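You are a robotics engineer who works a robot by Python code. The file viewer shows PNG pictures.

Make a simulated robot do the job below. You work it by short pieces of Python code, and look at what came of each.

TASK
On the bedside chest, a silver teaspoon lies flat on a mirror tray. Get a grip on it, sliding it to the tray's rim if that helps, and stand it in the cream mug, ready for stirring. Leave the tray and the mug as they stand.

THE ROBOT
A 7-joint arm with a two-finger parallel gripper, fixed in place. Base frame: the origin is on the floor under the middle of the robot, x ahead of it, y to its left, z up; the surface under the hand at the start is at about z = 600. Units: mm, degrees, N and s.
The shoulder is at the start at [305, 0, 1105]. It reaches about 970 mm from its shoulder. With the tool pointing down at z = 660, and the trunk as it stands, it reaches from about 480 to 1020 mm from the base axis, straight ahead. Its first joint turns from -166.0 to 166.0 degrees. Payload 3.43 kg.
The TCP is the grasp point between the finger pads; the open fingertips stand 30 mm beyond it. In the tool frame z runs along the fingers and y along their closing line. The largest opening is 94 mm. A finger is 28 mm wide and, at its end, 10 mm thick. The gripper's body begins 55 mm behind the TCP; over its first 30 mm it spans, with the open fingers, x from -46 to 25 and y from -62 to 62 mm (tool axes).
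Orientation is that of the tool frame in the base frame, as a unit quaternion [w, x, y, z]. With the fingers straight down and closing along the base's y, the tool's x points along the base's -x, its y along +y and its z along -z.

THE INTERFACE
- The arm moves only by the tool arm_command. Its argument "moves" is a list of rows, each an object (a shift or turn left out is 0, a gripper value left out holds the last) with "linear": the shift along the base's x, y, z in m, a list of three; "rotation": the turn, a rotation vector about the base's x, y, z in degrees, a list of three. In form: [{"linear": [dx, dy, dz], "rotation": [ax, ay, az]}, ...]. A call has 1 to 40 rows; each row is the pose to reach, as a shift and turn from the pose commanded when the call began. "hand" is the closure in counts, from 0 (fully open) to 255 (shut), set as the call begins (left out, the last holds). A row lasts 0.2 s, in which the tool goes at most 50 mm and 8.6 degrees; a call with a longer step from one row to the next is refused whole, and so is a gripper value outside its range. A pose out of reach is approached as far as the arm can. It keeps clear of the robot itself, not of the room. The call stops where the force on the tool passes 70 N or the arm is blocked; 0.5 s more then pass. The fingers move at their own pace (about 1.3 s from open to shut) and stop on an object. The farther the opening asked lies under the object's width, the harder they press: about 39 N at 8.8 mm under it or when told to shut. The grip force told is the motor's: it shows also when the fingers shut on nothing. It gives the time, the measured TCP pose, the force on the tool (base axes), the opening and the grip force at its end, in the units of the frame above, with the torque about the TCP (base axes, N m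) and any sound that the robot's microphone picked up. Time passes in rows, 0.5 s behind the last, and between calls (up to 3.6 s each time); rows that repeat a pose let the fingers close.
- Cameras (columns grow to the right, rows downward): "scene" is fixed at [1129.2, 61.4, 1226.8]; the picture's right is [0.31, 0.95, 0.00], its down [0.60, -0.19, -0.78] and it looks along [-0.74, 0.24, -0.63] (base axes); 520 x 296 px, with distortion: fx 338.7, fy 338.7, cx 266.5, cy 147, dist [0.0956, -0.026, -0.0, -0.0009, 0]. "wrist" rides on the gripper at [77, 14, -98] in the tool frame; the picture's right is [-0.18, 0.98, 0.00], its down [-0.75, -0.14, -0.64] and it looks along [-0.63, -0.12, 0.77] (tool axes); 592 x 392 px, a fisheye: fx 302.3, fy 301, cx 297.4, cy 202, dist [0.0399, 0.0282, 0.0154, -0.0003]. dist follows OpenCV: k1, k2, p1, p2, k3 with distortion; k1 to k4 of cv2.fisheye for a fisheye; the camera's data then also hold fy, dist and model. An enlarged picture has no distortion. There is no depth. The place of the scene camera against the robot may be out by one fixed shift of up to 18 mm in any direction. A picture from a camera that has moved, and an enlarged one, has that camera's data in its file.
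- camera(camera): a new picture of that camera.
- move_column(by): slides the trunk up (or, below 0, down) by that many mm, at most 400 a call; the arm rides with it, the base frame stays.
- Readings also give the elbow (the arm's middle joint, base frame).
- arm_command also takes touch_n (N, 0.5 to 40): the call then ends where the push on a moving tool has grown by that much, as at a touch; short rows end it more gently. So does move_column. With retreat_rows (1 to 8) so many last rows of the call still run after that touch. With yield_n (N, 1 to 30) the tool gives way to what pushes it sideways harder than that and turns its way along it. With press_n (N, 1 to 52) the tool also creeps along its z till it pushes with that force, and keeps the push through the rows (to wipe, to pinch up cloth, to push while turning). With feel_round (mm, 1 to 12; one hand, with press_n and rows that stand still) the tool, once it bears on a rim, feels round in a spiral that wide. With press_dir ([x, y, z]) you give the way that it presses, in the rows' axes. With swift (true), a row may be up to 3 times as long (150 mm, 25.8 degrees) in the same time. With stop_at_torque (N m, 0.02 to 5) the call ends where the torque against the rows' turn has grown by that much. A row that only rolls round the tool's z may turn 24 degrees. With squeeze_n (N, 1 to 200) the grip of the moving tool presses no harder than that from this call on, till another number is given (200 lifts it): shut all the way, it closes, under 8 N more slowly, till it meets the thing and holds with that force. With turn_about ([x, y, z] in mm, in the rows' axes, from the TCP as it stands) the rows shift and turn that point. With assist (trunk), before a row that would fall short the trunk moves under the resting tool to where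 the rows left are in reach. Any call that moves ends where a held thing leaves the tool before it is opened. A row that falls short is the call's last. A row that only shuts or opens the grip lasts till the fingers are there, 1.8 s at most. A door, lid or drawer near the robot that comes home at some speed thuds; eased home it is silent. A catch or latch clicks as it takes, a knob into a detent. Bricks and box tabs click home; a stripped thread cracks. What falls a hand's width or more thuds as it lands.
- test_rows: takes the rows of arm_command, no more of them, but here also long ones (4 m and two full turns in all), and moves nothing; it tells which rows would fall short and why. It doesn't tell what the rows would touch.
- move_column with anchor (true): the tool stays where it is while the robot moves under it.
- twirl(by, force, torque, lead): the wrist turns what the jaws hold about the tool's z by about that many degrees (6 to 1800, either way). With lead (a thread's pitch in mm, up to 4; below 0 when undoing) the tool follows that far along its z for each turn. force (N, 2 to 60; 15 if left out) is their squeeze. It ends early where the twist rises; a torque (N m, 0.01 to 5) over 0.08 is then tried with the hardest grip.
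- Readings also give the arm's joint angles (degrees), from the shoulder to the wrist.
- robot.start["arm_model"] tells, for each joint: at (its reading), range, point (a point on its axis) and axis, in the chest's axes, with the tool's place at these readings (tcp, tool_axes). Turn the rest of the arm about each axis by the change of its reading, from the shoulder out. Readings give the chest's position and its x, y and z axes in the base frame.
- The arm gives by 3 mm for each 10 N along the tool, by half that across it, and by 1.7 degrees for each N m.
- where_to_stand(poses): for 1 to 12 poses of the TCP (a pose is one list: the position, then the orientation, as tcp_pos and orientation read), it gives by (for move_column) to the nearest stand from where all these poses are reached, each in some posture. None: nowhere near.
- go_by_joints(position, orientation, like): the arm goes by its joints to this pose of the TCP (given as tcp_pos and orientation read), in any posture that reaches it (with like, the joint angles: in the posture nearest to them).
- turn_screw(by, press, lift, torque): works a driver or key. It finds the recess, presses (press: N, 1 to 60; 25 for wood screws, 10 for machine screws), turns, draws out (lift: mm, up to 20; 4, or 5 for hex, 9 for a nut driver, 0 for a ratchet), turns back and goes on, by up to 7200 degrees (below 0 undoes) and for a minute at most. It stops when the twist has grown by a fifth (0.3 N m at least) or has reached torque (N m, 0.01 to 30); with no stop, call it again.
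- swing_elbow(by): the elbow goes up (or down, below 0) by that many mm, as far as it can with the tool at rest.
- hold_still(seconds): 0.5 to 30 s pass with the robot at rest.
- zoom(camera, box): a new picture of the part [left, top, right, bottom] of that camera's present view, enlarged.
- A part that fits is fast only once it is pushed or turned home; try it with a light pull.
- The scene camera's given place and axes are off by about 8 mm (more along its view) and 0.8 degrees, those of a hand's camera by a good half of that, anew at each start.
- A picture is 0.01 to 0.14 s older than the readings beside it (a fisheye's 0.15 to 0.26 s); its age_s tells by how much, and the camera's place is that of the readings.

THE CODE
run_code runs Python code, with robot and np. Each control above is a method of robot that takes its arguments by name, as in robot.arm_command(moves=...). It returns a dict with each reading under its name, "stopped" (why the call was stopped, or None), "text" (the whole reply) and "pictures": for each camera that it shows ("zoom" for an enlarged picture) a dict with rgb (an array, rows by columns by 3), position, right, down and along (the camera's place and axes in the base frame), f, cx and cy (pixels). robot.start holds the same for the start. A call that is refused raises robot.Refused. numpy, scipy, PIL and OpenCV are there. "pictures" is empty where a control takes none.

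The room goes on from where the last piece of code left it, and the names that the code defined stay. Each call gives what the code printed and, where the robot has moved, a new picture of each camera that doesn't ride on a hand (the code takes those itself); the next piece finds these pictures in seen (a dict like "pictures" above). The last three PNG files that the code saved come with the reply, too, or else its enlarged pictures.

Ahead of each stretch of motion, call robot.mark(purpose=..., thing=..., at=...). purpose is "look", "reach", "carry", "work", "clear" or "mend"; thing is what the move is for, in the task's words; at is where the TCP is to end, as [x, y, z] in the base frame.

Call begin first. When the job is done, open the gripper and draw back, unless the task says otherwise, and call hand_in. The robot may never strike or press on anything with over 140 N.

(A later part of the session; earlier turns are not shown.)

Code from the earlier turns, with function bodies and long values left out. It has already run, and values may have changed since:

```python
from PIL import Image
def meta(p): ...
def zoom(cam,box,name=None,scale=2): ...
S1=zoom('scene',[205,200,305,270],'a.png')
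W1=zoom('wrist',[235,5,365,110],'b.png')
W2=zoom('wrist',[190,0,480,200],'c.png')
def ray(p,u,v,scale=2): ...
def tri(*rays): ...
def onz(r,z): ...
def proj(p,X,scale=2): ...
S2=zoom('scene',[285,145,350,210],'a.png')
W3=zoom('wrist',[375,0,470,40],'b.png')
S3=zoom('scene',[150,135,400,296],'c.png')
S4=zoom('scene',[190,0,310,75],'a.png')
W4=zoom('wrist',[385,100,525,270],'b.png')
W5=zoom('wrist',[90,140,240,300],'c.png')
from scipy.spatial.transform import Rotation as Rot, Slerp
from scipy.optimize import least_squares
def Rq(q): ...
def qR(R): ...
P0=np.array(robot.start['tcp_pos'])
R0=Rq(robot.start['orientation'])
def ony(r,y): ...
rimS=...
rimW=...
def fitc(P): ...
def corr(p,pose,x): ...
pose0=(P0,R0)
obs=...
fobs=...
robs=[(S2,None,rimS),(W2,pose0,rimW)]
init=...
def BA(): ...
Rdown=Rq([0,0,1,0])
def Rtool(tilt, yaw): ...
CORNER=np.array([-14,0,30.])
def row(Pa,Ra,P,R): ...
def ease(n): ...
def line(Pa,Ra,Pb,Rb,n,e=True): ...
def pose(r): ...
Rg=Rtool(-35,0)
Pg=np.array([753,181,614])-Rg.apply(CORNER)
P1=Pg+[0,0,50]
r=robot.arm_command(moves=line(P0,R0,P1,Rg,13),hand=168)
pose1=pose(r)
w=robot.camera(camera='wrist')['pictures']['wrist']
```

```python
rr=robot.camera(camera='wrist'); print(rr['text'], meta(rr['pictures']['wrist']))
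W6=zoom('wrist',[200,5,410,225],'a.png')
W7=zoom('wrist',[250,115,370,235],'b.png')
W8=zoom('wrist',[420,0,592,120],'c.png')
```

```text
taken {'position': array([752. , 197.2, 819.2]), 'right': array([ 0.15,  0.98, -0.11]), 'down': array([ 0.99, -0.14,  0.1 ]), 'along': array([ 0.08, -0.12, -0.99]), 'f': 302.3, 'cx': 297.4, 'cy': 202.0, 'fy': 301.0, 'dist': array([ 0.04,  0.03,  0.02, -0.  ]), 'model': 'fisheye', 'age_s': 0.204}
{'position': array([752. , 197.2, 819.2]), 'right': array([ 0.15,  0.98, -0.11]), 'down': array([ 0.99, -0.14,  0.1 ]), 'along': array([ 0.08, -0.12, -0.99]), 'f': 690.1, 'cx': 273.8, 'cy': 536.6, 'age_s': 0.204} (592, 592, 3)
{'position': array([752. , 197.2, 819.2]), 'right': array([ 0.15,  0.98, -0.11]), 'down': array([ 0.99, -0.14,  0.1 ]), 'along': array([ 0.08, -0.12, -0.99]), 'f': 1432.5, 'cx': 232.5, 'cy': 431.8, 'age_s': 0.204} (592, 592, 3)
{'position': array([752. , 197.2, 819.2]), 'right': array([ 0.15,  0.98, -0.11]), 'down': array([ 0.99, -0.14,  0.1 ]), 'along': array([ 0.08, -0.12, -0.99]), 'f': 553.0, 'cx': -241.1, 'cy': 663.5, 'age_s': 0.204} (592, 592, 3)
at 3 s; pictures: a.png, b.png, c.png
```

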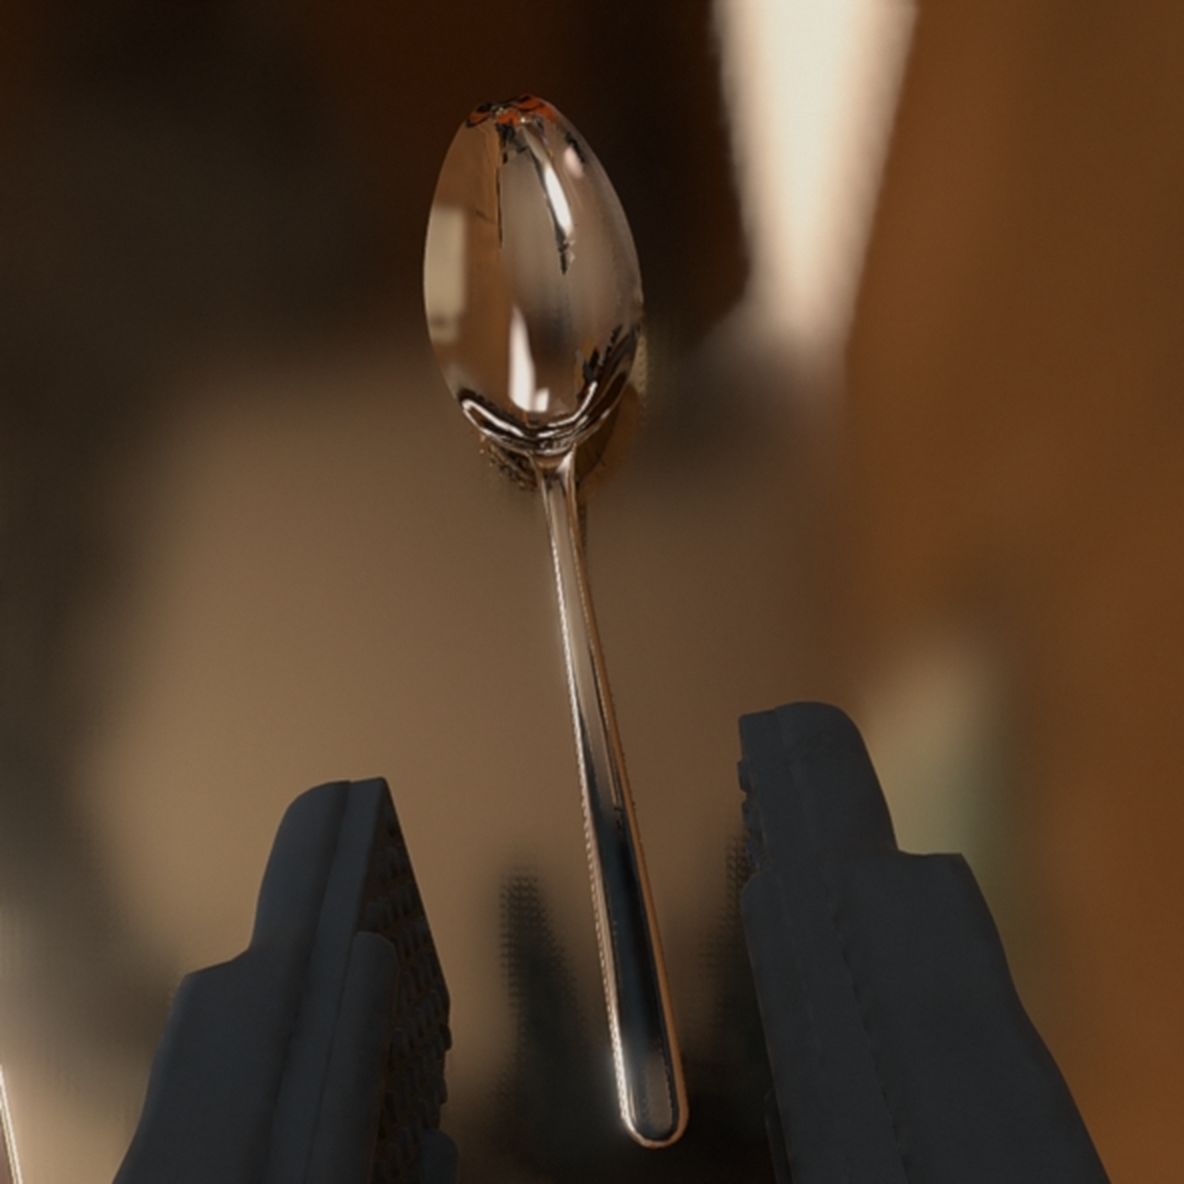

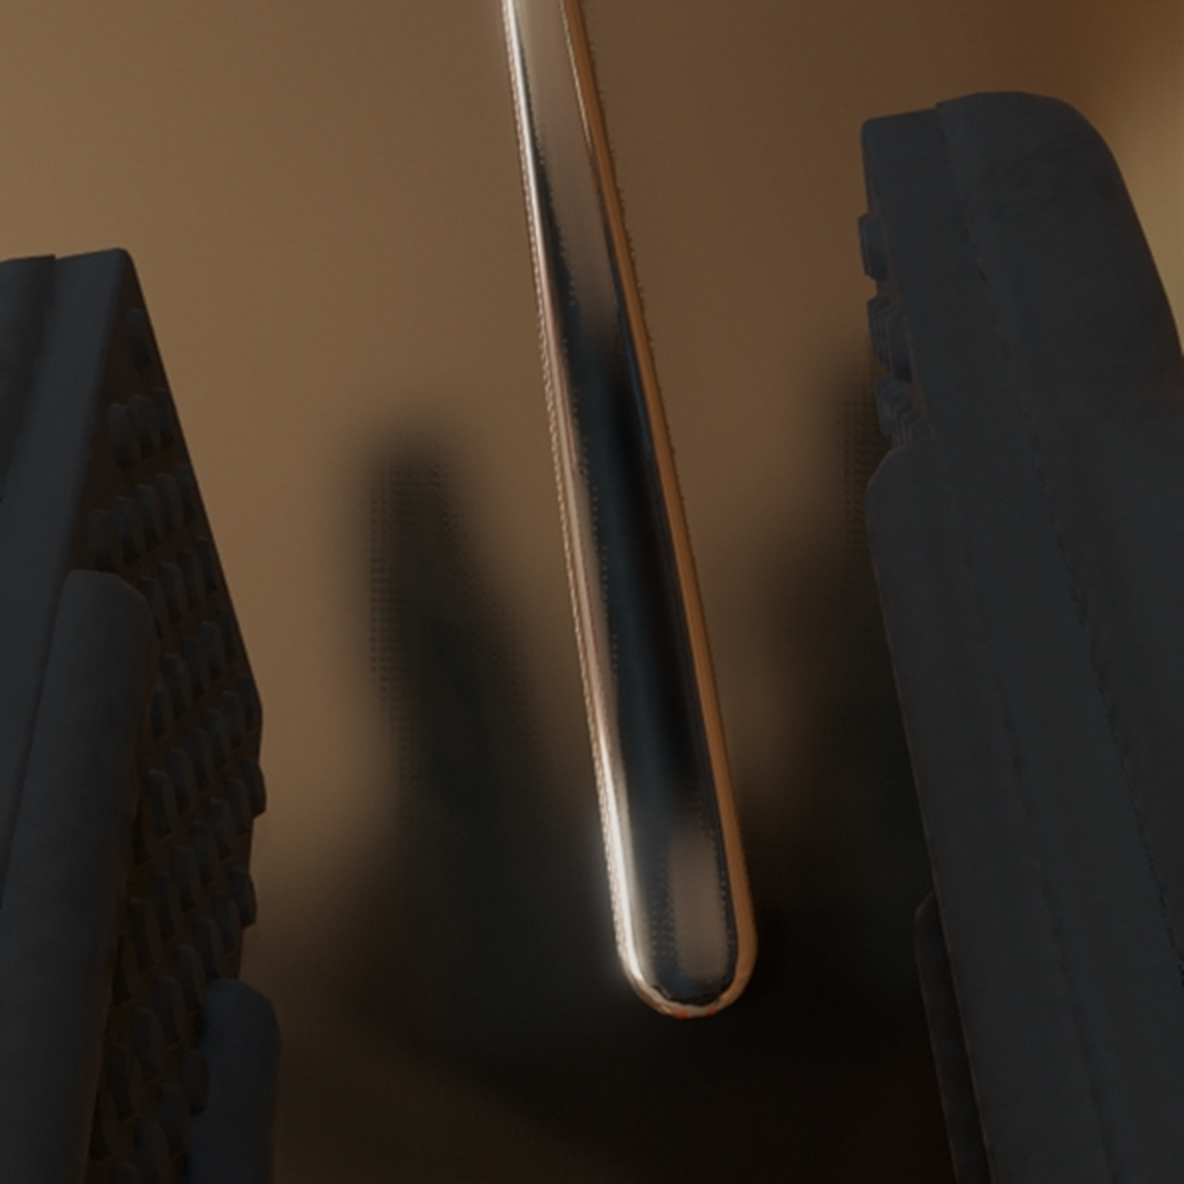

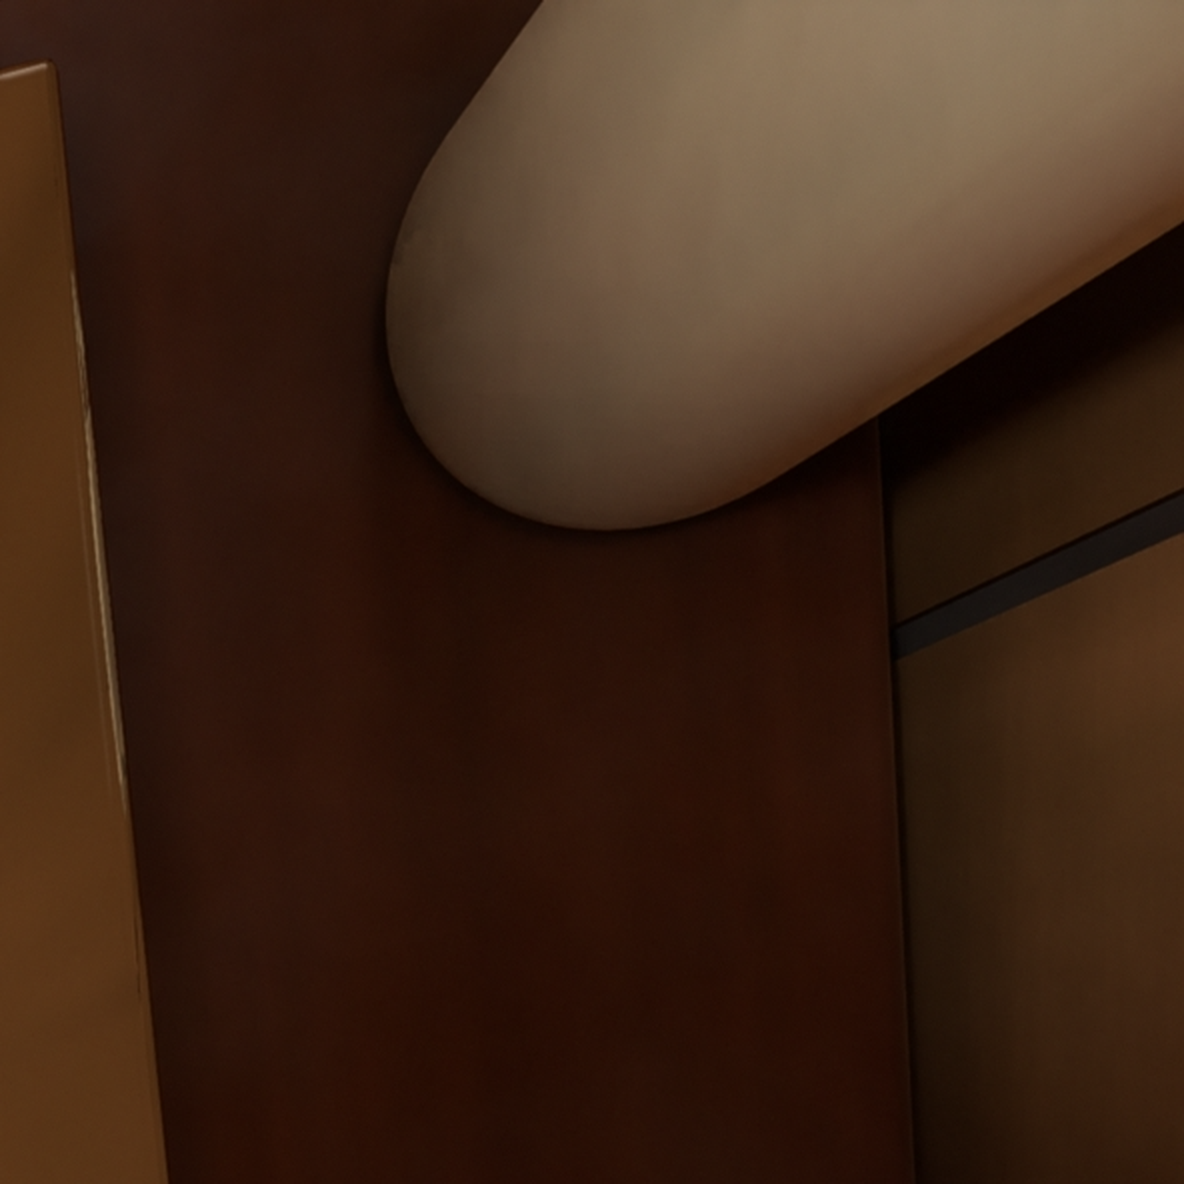

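```python
obs+=[('tip',W6,pose1,(512,96)),('neck',W6,pose1,(553,455)),('end',W7,pose1,(692,1018)),('c2',W8,pose1,(53,61))]
fobs+=[((1,1),W7,pose1,pose1,32.3,(862,121)),((1,-1),W7,pose1,pose1,32.3,(127,247)),((-1,-1),W7,pose1,pose1,32.3,(263,715))]
X,pts=BA()
print('corner now',pose1[0]+pose1[1].apply(CORNER),'cmd',P1+Rg.apply(CORNER))
q=corr(W7,pose1,X); ze=pts['end'][2]
for a,b,dz in [((615,940),(756,930),0),((572,600),(704,590),2),((500,10),(582,5),5)]:
    A=onz(ray(q,*a),ze+dz);B=onz(ray(q,*b),ze+dz);print(A,B,(A+B)/2,np.linalg.norm(A-B))
print(pose1[1].as_matrix())
```

```text
cost 15.892934460000243 wrist [-1.13 -3.86  4.72  0.15 -0.37 -0.07] scene [12.31  2.4  -5.15  0.59 -0.41 -0.59] finger [14.07  1.47 30.01]
mug [627.58 368.89 696.01  39.85] [1.16 1.12 1.63 0.34]
tip [639.33 184.18 623.45] [1.21 0.68 1.93]
neck [686.72 182.67 626.54] [1.02 0.64 2.08]
end [779.8  182.76 617.78] [0.86 0.7  2.26]
c1 [581.6   85.02 613.91] [1.37 0.95 1.73]
c2 [582.12 280.91 613.9 ] [1.37 0.94 1.71]
c3 [918.88 281.49 613.92] [1.68 1.32 1.74]
c4 [918.32  85.47 613.92] [1.71 1.39 1.76]
corner now [753.67 182.98 662.48] cmd [753. 181. 664.]
[774.4 178.5 617.8] [775.  188.2 617.8] [774.7  183.35 617.8 ] 9.718538984847456
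[750.7 179.1 619.8] [751.3 188.  619.8] [751.   183.55 619.8 ] 8.920201791439473
[711.8 180.2 622.8] [712.4 185.5 622.8] [712.1  182.85 622.8 ] 5.333854141237849
[[-0.82 -0.   -0.57]
 [-0.    1.   -0.  ]
 [ 0.57 -0.   -0.82]]
at 3 s; pictures: none, as the robot has not moved
```

```python
robot.mark(purpose='reach',thing='silver teaspoon',at=[762.3,183.3,646.6])
ds=list(np.arange(5,41,5))+[42.5]+list(np.arange(44,56,1.0))
rows=[{'linear':[0.003*min(1,d/35),0.0003*min(1,d/35),-float(d)/1000]} for d in ds]
r=robot.arm_command(moves=rows,touch_n=2.0,hand=185)
print(r['text'])
pose2=pose(r); print(pose2[0]+pose2[1].apply(CORNER))
W9=zoom('wrist',[240,110,380,250],'a.png')
```

```text
t: 7.4
tcp_pos: [763.1, 183.1, 644.8]
orientation: [-0.299, -0.001, 0.954, 0.0]
force: [0.0, -0.7, 1.5]
torque: [0.01, 0.03, -0.03]
width: 26.3
gripper_force: 0.0
joint angles: [18.4, 66.6, -101.6, 70.0, -80.5, 92.6, -127.0]
elbow: [663.9, -77.1, 937.9]
joints allow a turn about the tool's z of: [310.0, -40.0]
trunk travel left (down, up): [-220.0, 270.0]
chest position: [305.7, 1.1, 1103.1]
chest axes: [[1.0, 0.0, -0.0016], [0.0, 1.0, -0.0002], [0.0016, 0.0002, 1.0]]
stopped in row 19: the force on the tool changed by as much as was asked; the commanded pose now lies on the row's line, as far along as the tool got
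[757.47 183.11 612.18]
{'position': array([755.7, 195.7, 768.3]), 'right': array([ 0.15,  0.98, -0.11]), 'down': array([ 0.99, -0.14,  0.1 ]), 'along': array([ 0.08, -0.12, -0.99]), 'f': 1219.0, 'cx': 241.0, 'cy': 391.4, 'age_s': 0.215} (592, 592, 3)
at 7 s; pictures: scene, a.png
```

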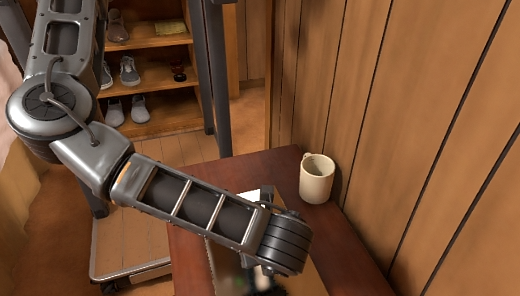

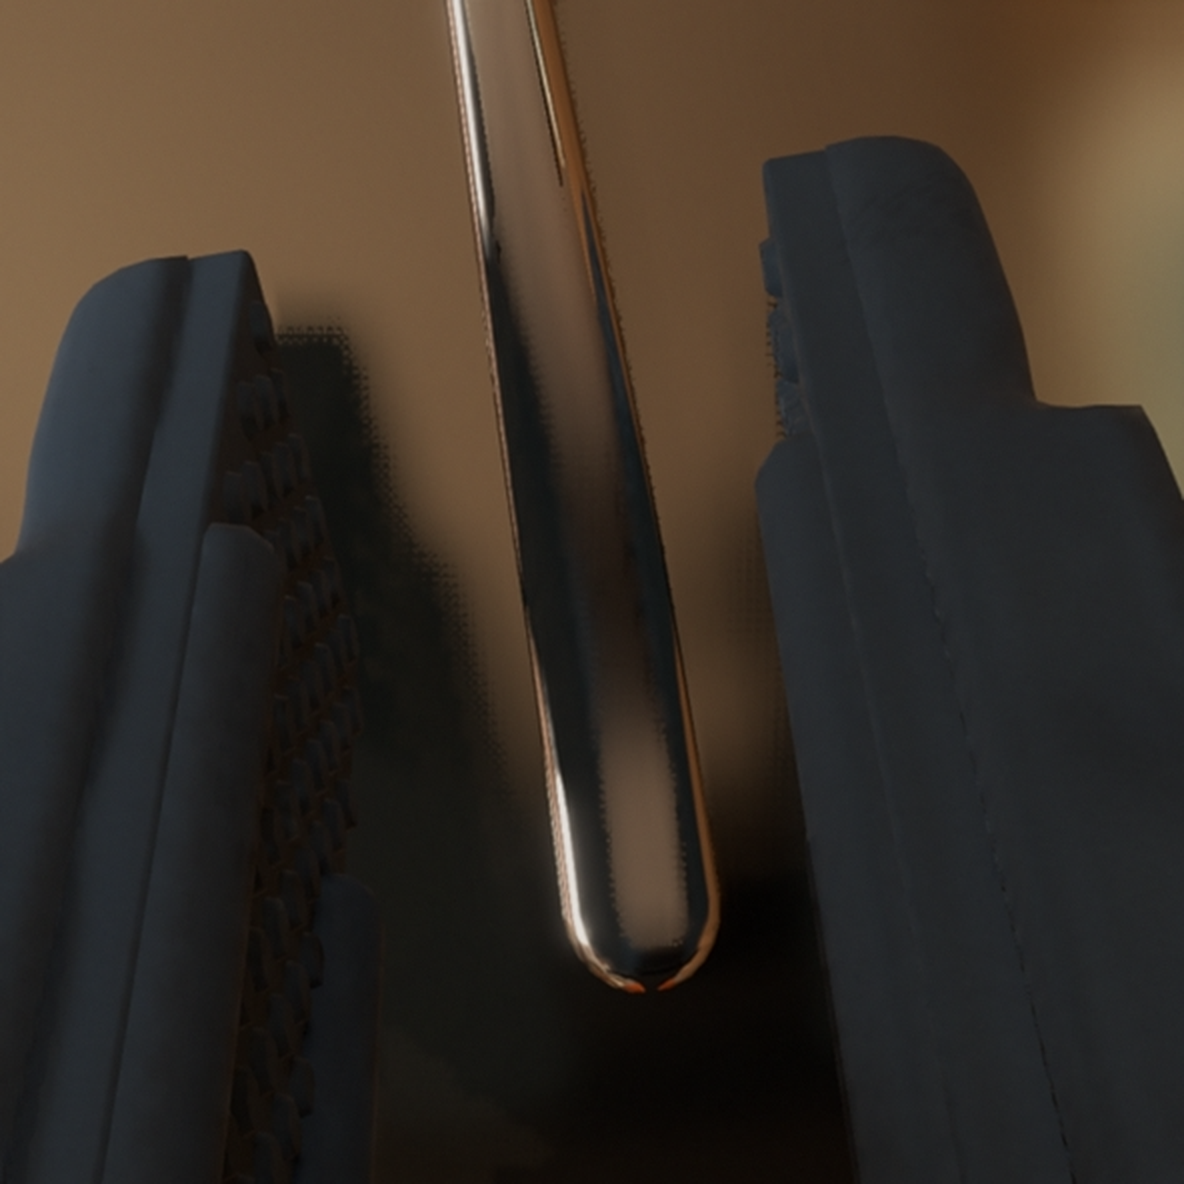

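```python
W10=zoom('wrist',[190,0,420,230])
r=robot.arm_command(moves=[{'linear':[0,0,0]}]*3,hand=255,squeeze_n=25)
print(r['text'])
pose3=pose(r); print(pose3[0]+pose3[1].apply(CORNER))
W11=zoom('wrist',[240,110,380,250],'a.png')
W12=zoom('wrist',[190,0,420,230],'b.png')
```

```text
{'position': array([755.7, 195.7, 768.3]), 'right': array([ 0.15,  0.98, -0.11]), 'down': array([ 0.99, -0.14,  0.1 ]), 'along': array([ 0.08, -0.12, -0.99]), 'f': 648.6, 'cx': 274.5, 'cy': 526.6, 'age_s': 0.215} (592, 592, 3)
t: 9.2
tcp_pos: [763.2, 182.9, 644.9]
orientation: [-0.299, 0.0, 0.954, -0.003]
force: [0.6, 1.0, 2.4]
mean force: [-0.22, -0.15, 1.17]
torque: [-0.02, 0.05, 0.0]
width: 7.6
gripper_force: 30.2
joint angles: [18.3, 66.7, -101.6, 70.0, -80.5, 92.6, -126.9]
elbow: [665.1, -76.4, 940.5]
joints allow a turn about the tool's z of: [310.0, -40.0]
trunk travel left (down, up): [-220.0, 270.0]
chest position: [305.7, 1.1, 1103.1]
chest axes: [[1.0, 0.0, -0.0016], [0.0, 1.0, -0.0002], [0.0016, 0.0002, 1.0]]
[757.57 182.7  612.28]
{'position': array([755.3, 198.4, 768.9]), 'right': array([ 0.15,  0.98, -0.11]), 'down': array([ 0.99, -0.14,  0.1 ]), 'along': array([ 0.08, -0.12, -0.99]), 'f': 1219.0, 'cx': 241.0, 'cy': 391.4, 'age_s': 0.211} (592, 592, 3)
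{'position': array([755.3, 198.4, 768.9]), 'right': array([ 0.15,  0.98, -0.11]), 'down': array([ 0.99, -0.14,  0.1 ]), 'along': array([ 0.08, -0.12, -0.99]), 'f': 648.6, 'cx': 274.5, 'cy': 526.6, 'age_s': 0.211} (592, 592, 3)
at 9 s; pictures: scene, a.png, b.png
```

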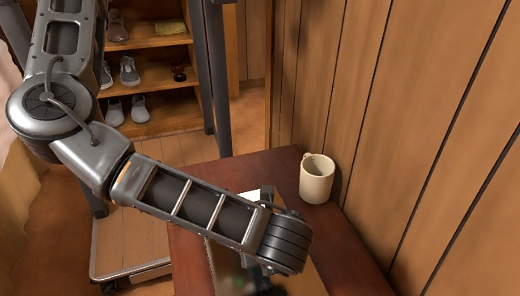

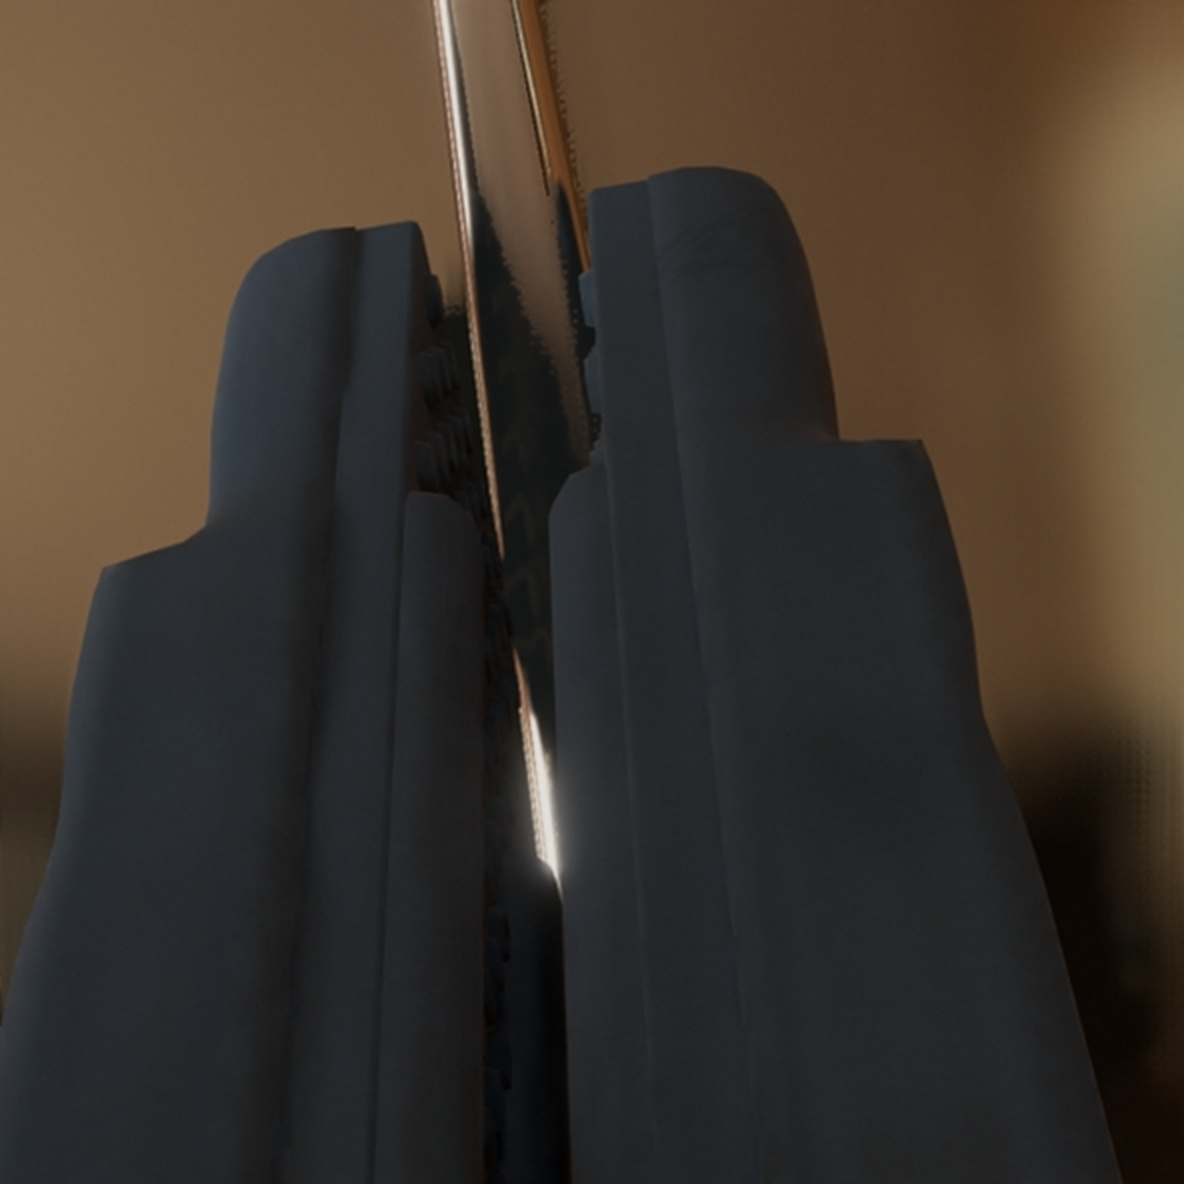

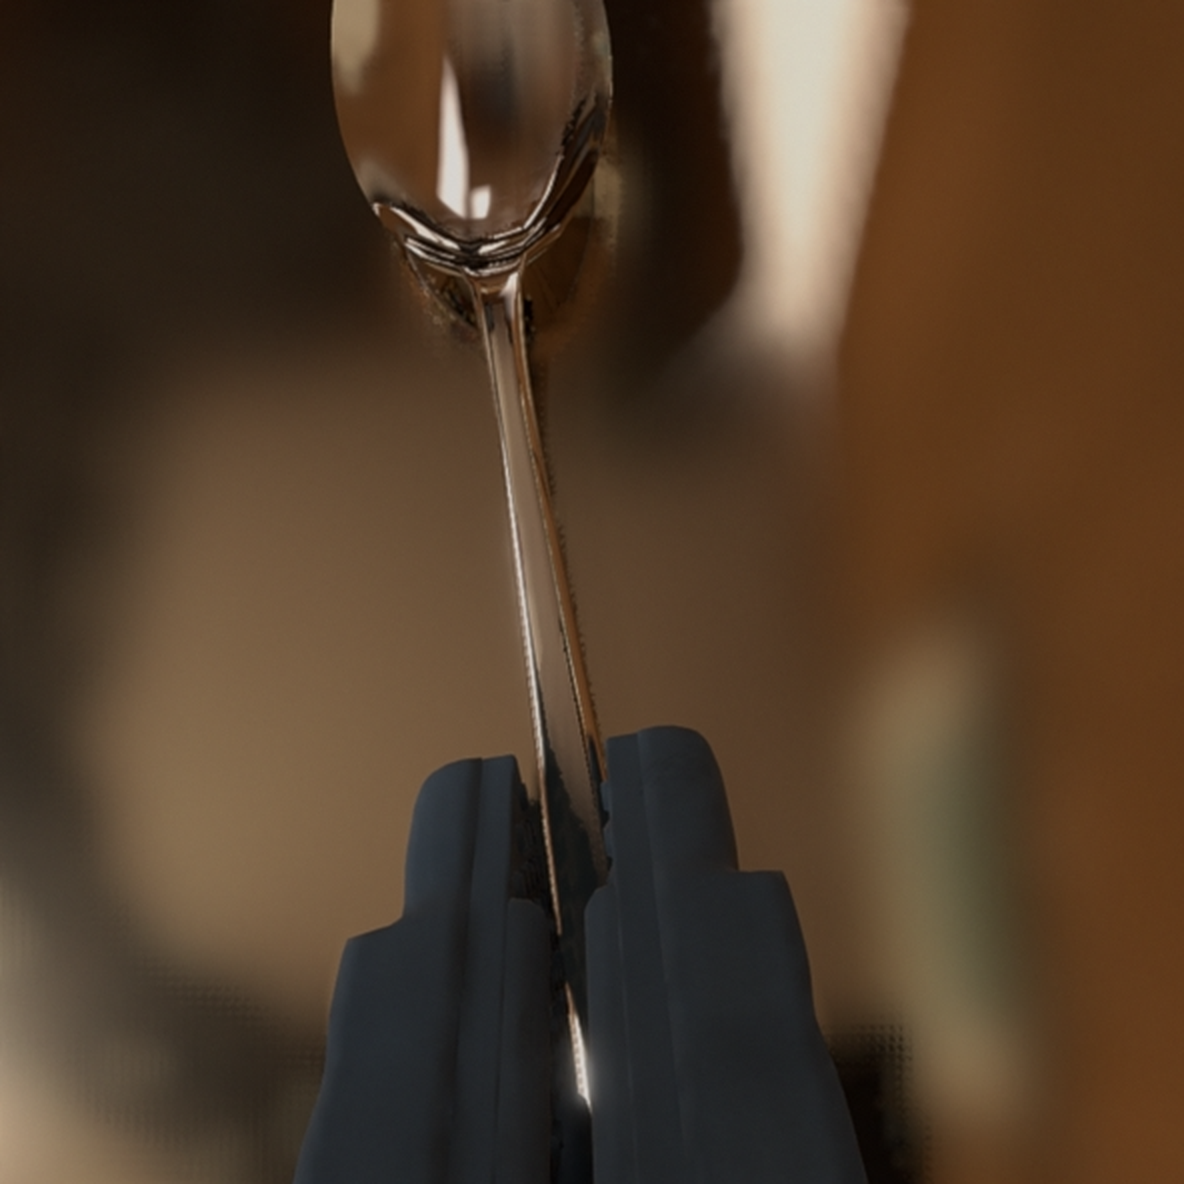

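```python
W13=zoom('wrist',[200,0,400,100])
robot.mark(purpose='carry',thing='silver teaspoon',at=[625,365,745])
rows=[{'linear':[0,0,float(0.045*t)]} for t in ease(5)]
r=robot.arm_command(moves=rows)
print(r['text'])
pose4=pose(r)
W14=zoom('wrist',[200,0,400,100])
Image.fromarray(np.hstack([W13['rgb'],W14['rgb']])).save('a.png')
W15=zoom('wrist',[190,0,420,230],'b.png')
```

```text
{'position': array([755.3, 198.4, 768.9]), 'right': array([ 0.15,  0.98, -0.11]), 'down': array([ 0.99, -0.14,  0.1 ]), 'along': array([ 0.08, -0.12, -0.99]), 'f': 755.0, 'cx': 287.5, 'cy': 729.1, 'age_s': 0.211} (592, 592, 3)
t: 11.2
tcp_pos: [761.7, 181.7, 691.4]
orientation: [-0.301, -0.001, 0.954, -0.001]
force: [-0.1, -0.7, -0.9]
torque: [0.01, -0.02, 0.01]
width: 7.6
gripper_force: 30.2
joint angles: [20.3, 69.8, -100.0, 75.6, -78.0, 95.0, -123.3]
elbow: [671.4, -95.5, 959.9]
joints allow a turn about the tool's z of: [310.0, -50.0]
trunk travel left (down, up): [-220.0, 270.0]
chest position: [305.8, 1.1, 1103.0]
chest axes: [[1.0, 0.0, -0.0017], [0.0, 1.0, -0.0002], [0.0017, 0.0002, 1.0]]
{'position': array([755.3, 196. , 815.1]), 'right': array([ 0.15,  0.98, -0.11]), 'down': array([ 0.99, -0.14,  0.09]), 'along': array([ 0.07, -0.12, -0.99]), 'f': 755.0, 'cx': 287.5, 'cy': 729.1, 'age_s': 0.214} (592, 592, 3)
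{'position': array([755.3, 196. , 815.1]), 'right': array([ 0.15,  0.98, -0.11]), 'down': array([ 0.99, -0.14,  0.09]), 'along': array([ 0.07, -0.12, -0.99]), 'f': 648.6, 'cx': 274.5, 'cy': 526.6, 'age_s': 0.214} (592, 592, 3)
at 11 s; pictures: scene, a.png, b.png
```

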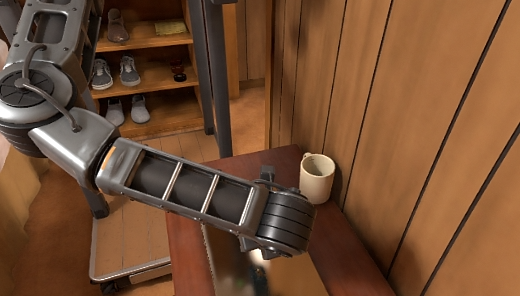

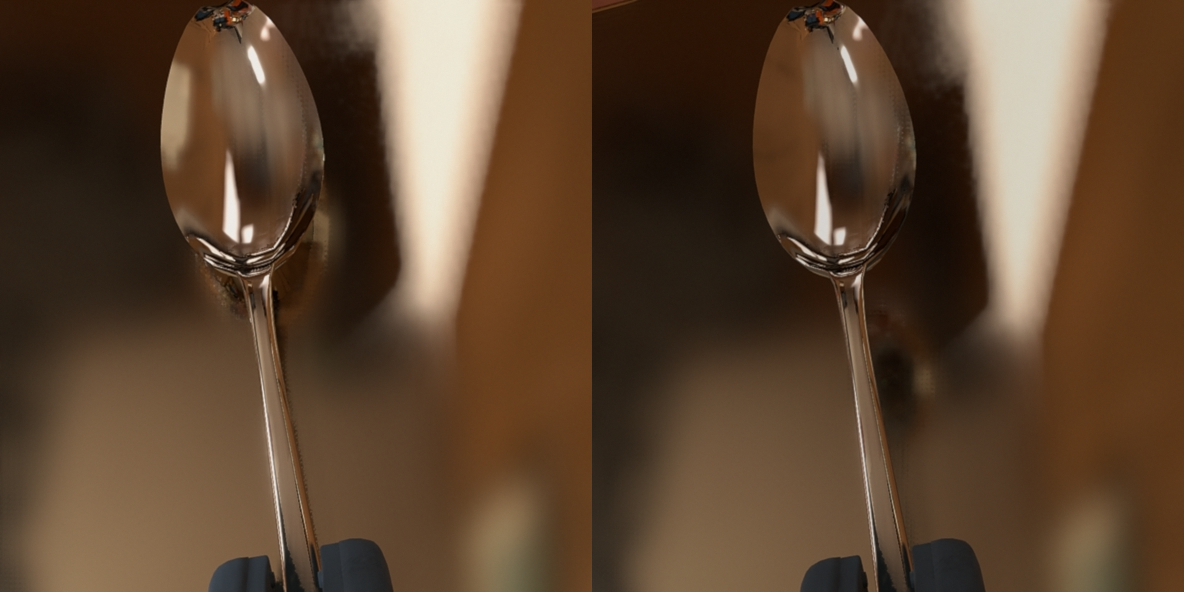

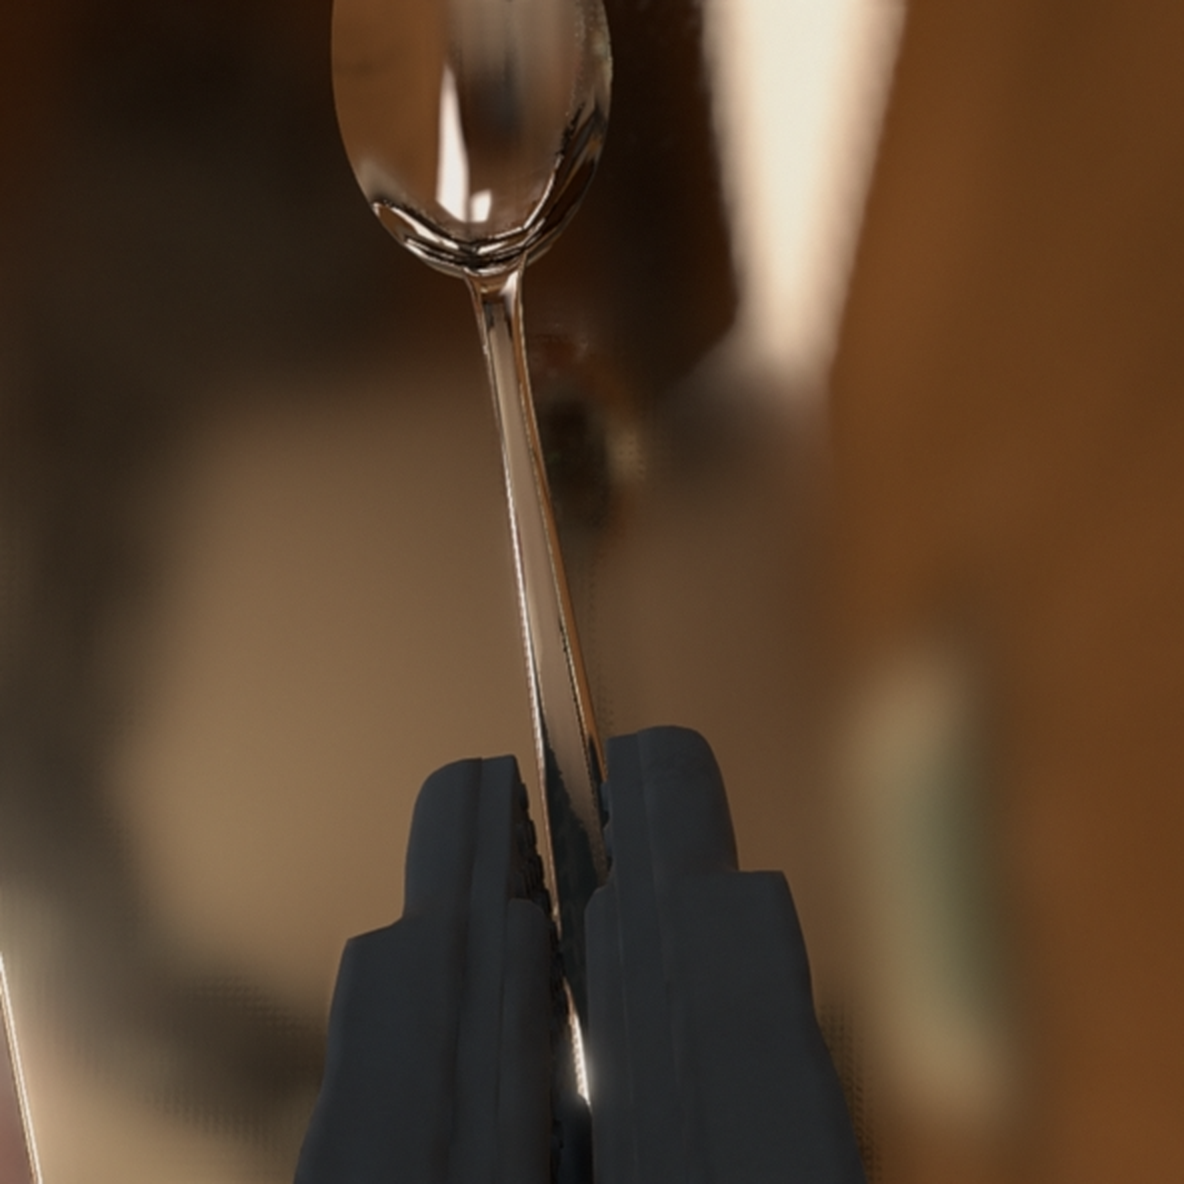

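```python
obs+=[('end',W9,pose2,(650,993))]
X,pts=BA()
def line2(p,pose,uv):
    o,d=ray(corr(p,pose,X),*uv); o=o.copy();d=d.copy();o[2]=0;d[2]=0;return o,d/np.linalg.norm(d)
print('wall groove',tri(line2(W2,pose0,(1180,396)),line2(W8,pose1,(1180,512)),line2(S2,None,(812,300))))
q=corr(W3,pose0,X)
for z in (600,605,610,620,630):
    print(z,fitc([onz(ray(q,*uv),z) for uv in [(615,3),(660,55),(688,130),(694,200),(680,310),(645,395),(590,475),(520,540),(435,588)]]))
print('inner rim',fitc([onz(ray(q,*uv),694) for uv in [(540,5),(470,95),(410,210),(380,320),(375,420),(392,520),(425,585)]]))
q=corr(W13,pose3,X)
tipw=onz(ray(q,221,1,1),622);neckw=onz(ray(q,258,277,1),625)
print(tipw,neckw)
toT=lambda Pw: pose3[1].inv().apply(Pw-pose3[0])
TIP=toT(tipw);NECK=toT(neckw);END=toT(np.array([779.8,182.7,616]));BACK=toT(np.array([665,tipw[1],612.3]))
print(TIP,NECK,END,BACK)
MUG=np.array([X[15],X[16],0]);yaw=50;h=np.array([np.cos(np.radians(yaw)),np.sin(np.radians(yaw)),0])
def place(th,ht,zt):
    R=Rtool(th-35,yaw); return MUG+ht*h+[0,0,zt]-R.apply(TIP),R
box=np.array([[x,y,z] for x in (-46,25) for y in (-62,62) for z in (-55,-85)])
def rep(P,R):
    out={}
    for n,v in dict(tip=TIP,neck=NECK,end=END,corner=CORNER,c2=[14,0,30],cam=[77,14,-98]).items():
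        W=P+R.apply(v); out[n]=(round(float((W-MUG)@h),1),round(float(W[2]),1))
    print(P,out,'box ymax',(P+R.apply(box))[:,1].max().round(1),'end y',(P+R.apply(END))[1].round(1))
A=place(74,-12,715);B=place(66,-25,606)
rep(*A);rep(*B)
# carry path: tip along a curve, turning on the way
Pc,Rc=pose4
T0=Pc+Rc.apply(TIP);T3=A[0]+A[1].apply(TIP)
T1=T0+[0,15,60];T2=T3+[0,-70,25]
sl=Slerp([0,1],Rot.concatenate([Rc,A[1]]))
path=[]
for t in ease(20):
    T=(1-t)**3*T0+3*(1-t)**2*t*T1+3*(1-t)*t*t*T2+t**3*T3; R=sl(t); path.append((T-R.apply(TIP),R))
    print(T,path[-1][0],(path[-1][0]+R.apply(box))[:,1].max().round())
rows=[row(Pc,Rc,*p) for p in path]
print(robot.test_rows(moves=rows+[row(Pc,Rc,*B),row(Pc,Rc,B[0]-[0,0,10],B[1])])['text'])
```

```text
cost 16.258350537184107 wrist [-1.02 -3.78  4.82  0.17 -0.43 -0.05] scene [11.93  2.45 -4.99  0.57 -0.44 -0.6 ] finger [14.07  1.47 30.02]
mug [627.91 368.65 696.23  39.81] [1.08 1.08 1.58 0.34]
tip [639.65 184.1  623.79] [1.11 0.66 1.87]
neck [686.98 182.59 626.92] [0.94 0.62 2.01]
end [780.09 182.53 618.34] [0.74 0.55 2.14]
c1 [581.96  84.96 614.22] [1.25 0.94 1.68]
c2 [582.55 280.71 614.2 ] [1.25 0.91 1.66]
c3 [919.25 281.2  614.23] [1.6  1.26 1.69]
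c4 [918.63  85.3  614.23] [1.63 1.34 1.71]
wall groove (array([684.7, 419.7,   0. ]), [0.4, 0.7, 0.4])
600 (array([629.6, 371.9]), np.float64(34.4), np.float64(0.19))
605 (array([629.3, 370.2]), np.float64(34.1), np.float64(0.18))
610 (array([628.9, 368.6]), np.float64(33.7), np.float64(0.18))
620 (array([628.2, 365. ]), np.float64(33.2), np.float64(0.18))
630 (array([627.4, 361.7]), np.float64(32.5), np.float64(0.2))
inner rim (array([628.1, 368.7]), np.float64(35.6), np.float64(0.1))
[638.2 183.8 622. ] [685.9 183.5 625. ]
[89.57  1.26 90.14] [52.11  0.85 60.46] [-30.13  -0.06  14.26] [62.03  1.26 82.81]
[629.44 368.52 841.42] {'tip': (-12.0, 715.0), 'neck': (-1.6, 761.6), 'end': (33.3, 849.3), 'corner': (30.6, 826.9), 'c2': (8.9, 809.3), 'cam': (-120.6, 869.1)} box ymax 409.2 end y 393.3
[632.31 371.94 729.4 ] {'tip': (-25.0, 606.0), 'neck': (-8.2, 650.7), 'end': (38.5, 732.7), 'corner': (32.8, 710.9), 'c2': (8.8, 696.5), 'cam': (-111.1, 773.7)} box ymax 420.3 end y 397.3
[636.61 182.95 670.28] [761.5  182.62 693.78] 245.0
[636.57 184.05 673.91] [760.83 185.35 700.53] 249.0
[636.44 186.17 679.38] [759.49 189.95 710.92] 254.0
[636.12 189.67 686.13] [757.19 196.52 724.15] 262.0
[635.54 194.9  693.57] [753.64 205.16 739.36] 272.0
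[634.65 202.09 701.14] [748.6  215.82 755.68] 284.0
[633.44 211.38 708.32] [741.96 228.36 772.24] 297.0
[631.94 222.71 714.7 ] [733.69 242.46 788.24] 311.0
[630.23 235.85 719.95] [723.94 257.68 802.97] 326.0
[628.4  250.41 723.87] [712.98 273.51 815.86] 340.0
[626.58 265.89 726.36] [701.21 289.37 826.5 ] 354.0
[624.87 281.72 727.45] [689.09 304.7  834.67] 367.0
[623.37 297.3  727.26] [677.11 318.98 840.37] 378.0
[622.16 312.03 726.03] [665.75 331.82 843.75] 387.0
[621.27 325.42 724.03] [655.44 342.91 845.18] 394.0
[620.69 337.02 721.62] [646.53 352.07 845.13] 400.0
[620.37 346.48 719.15] [639.3  359.21 844.17] 404.0
[620.23 353.53 717.02] [633.93 364.34 842.89] 407.0
[620.2  357.93 715.54] [630.59 367.46 841.84] 409.0
[620.2  359.46 715.  ] [629.44 368.52 841.42] 409.0
every row is in reach
at 11 s; pictures: scene
```

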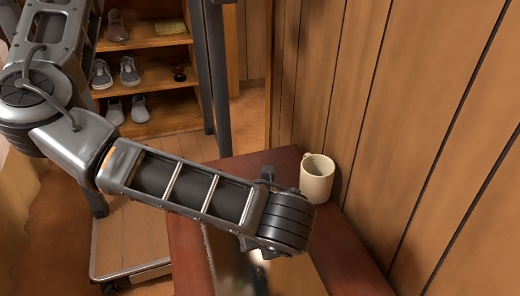

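```python
yaw=57;h=np.array([np.cos(np.radians(yaw)),np.sin(np.radians(yaw)),0])
A=place(74,-12,715);B=place(67,-25,607)
rep(*A);rep(*B)
T3=A[0]+A[1].apply(TIP);T2=T3+[0,-70,25]
sl=Slerp([0,1],Rot.concatenate([Rc,A[1]]))
path=[]
for t in ease(20):
    T=(1-t)**3*T0+3*(1-t)**2*t*T1+3*(1-t)*t*t*T2+t**3*T3; R=sl(t); path.append((T-R.apply(TIP),R))
rows=[row(Pc,Rc,*p) for p in path]
tt=robot.test_rows(moves=rows+[row(Pc,Rc,*B),row(Pc,Rc,B[0]-[0,0,10],B[1])])['text'];print(tt)
if tt.startswith('every row'):
    robot.mark(purpose='carry',thing='silver teaspoon',at=[float(v) for v in B[0]])
    r=robot.arm_command(moves=rows);print(r['text'])
    pose5=pose(r);rep(*pose5)
    W16=zoom('wrist',[170,0,430,130],'a.png')
    S5=zoom('scene',[250,70,390,210],'b.png')
    W17=zoom('wrist',[200,0,400,100])
    Image.fromarray(np.hstack([W13['rgb'],W17['rgb']])).save('c.png')
```

```text
[629.44 368.7  841.42] {'tip': (-12.0, 715.0), 'neck': (-1.6, 761.6), 'end': (33.3, 849.3), 'corner': (30.6, 826.9), 'c2': (8.9, 809.3), 'cam': (-120.6, 869.1)} box ymax 403.4 end y 395.8
[630.7  370.64 730.91] {'tip': (-25.0, 607.0), 'neck': (-9.0, 652.0), 'end': (36.3, 734.8), 'corner': (31.0, 712.9), 'c2': (7.2, 698.1), 'cam': (-114.0, 773.2)} box ymax 412.7 end y 398.4
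every row is in reach
t: 15.4
tcp_pos: [630.1, 368.1, 840.1]
orientation: [0.292, -0.448, 0.829, 0.162]
force: [0.1, 0.1, -0.3]
torque: [-0.04, -0.02, 0.01]
width: 7.6
gripper_force: 30.8
joint angles: [16.4, 77.8, -101.4, 133.0, -141.9, 72.1, -113.3]
elbow: [693.4, -72.8, 1014.4]
joints allow a turn about the tool's z of: [340.0, -100.0]
trunk travel left (down, up): [-220.0, 270.0]
chest position: [305.6, 1.3, 1103.9]
chest axes: [[1.0, 0.0, -0.0016], [0.0, 1.0, -0.0004], [0.0016, 0.0004, 1.0]]
[630.1 368.1 840.1] {'tip': (-12.1, 713.7), 'neck': (-1.7, 760.3), 'end': (33.1, 848.0), 'corner': (30.5, 825.6), 'c2': (8.7, 808.0), 'cam': (-120.8, 867.8)} box ymax 402.6 end y 395.2
{'position': array([549.9, 275.4, 870.3]), 'right': array([-0.74,  0.66,  0.12]), 'down': array([0.22, 0.07, 0.97]), 'along': array([ 0.63,  0.75, -0.2 ]), 'f': 567.2, 'cx': 289.2, 'cy': 596.2, 'age_s': 0.221} (592, 592, 3)
{'position': array([1129.2,   61.4, 1226.8]), 'right': array([0.31, 0.95, 0.  ]), 'down': array([ 0.6 , -0.19, -0.78]), 'along': array([-0.74,  0.24, -0.63]), 'f': 717.6, 'cx': 148.0, 'cy': 162.2, 'age_s': 0.036} (295, 520, 3)
{'position': array([549.9, 275.4, 870.3]), 'right': array([-0.74,  0.66,  0.12]), 'down': array([0.22, 0.07, 0.97]), 'along': array([ 0.63,  0.75, -0.2 ]), 'f': 755.0, 'cx': 287.5, 'cy': 729.1, 'age_s': 0.221} (592, 592, 3)
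at 15 s; pictures: scene, a.png, b.png, c.png
```

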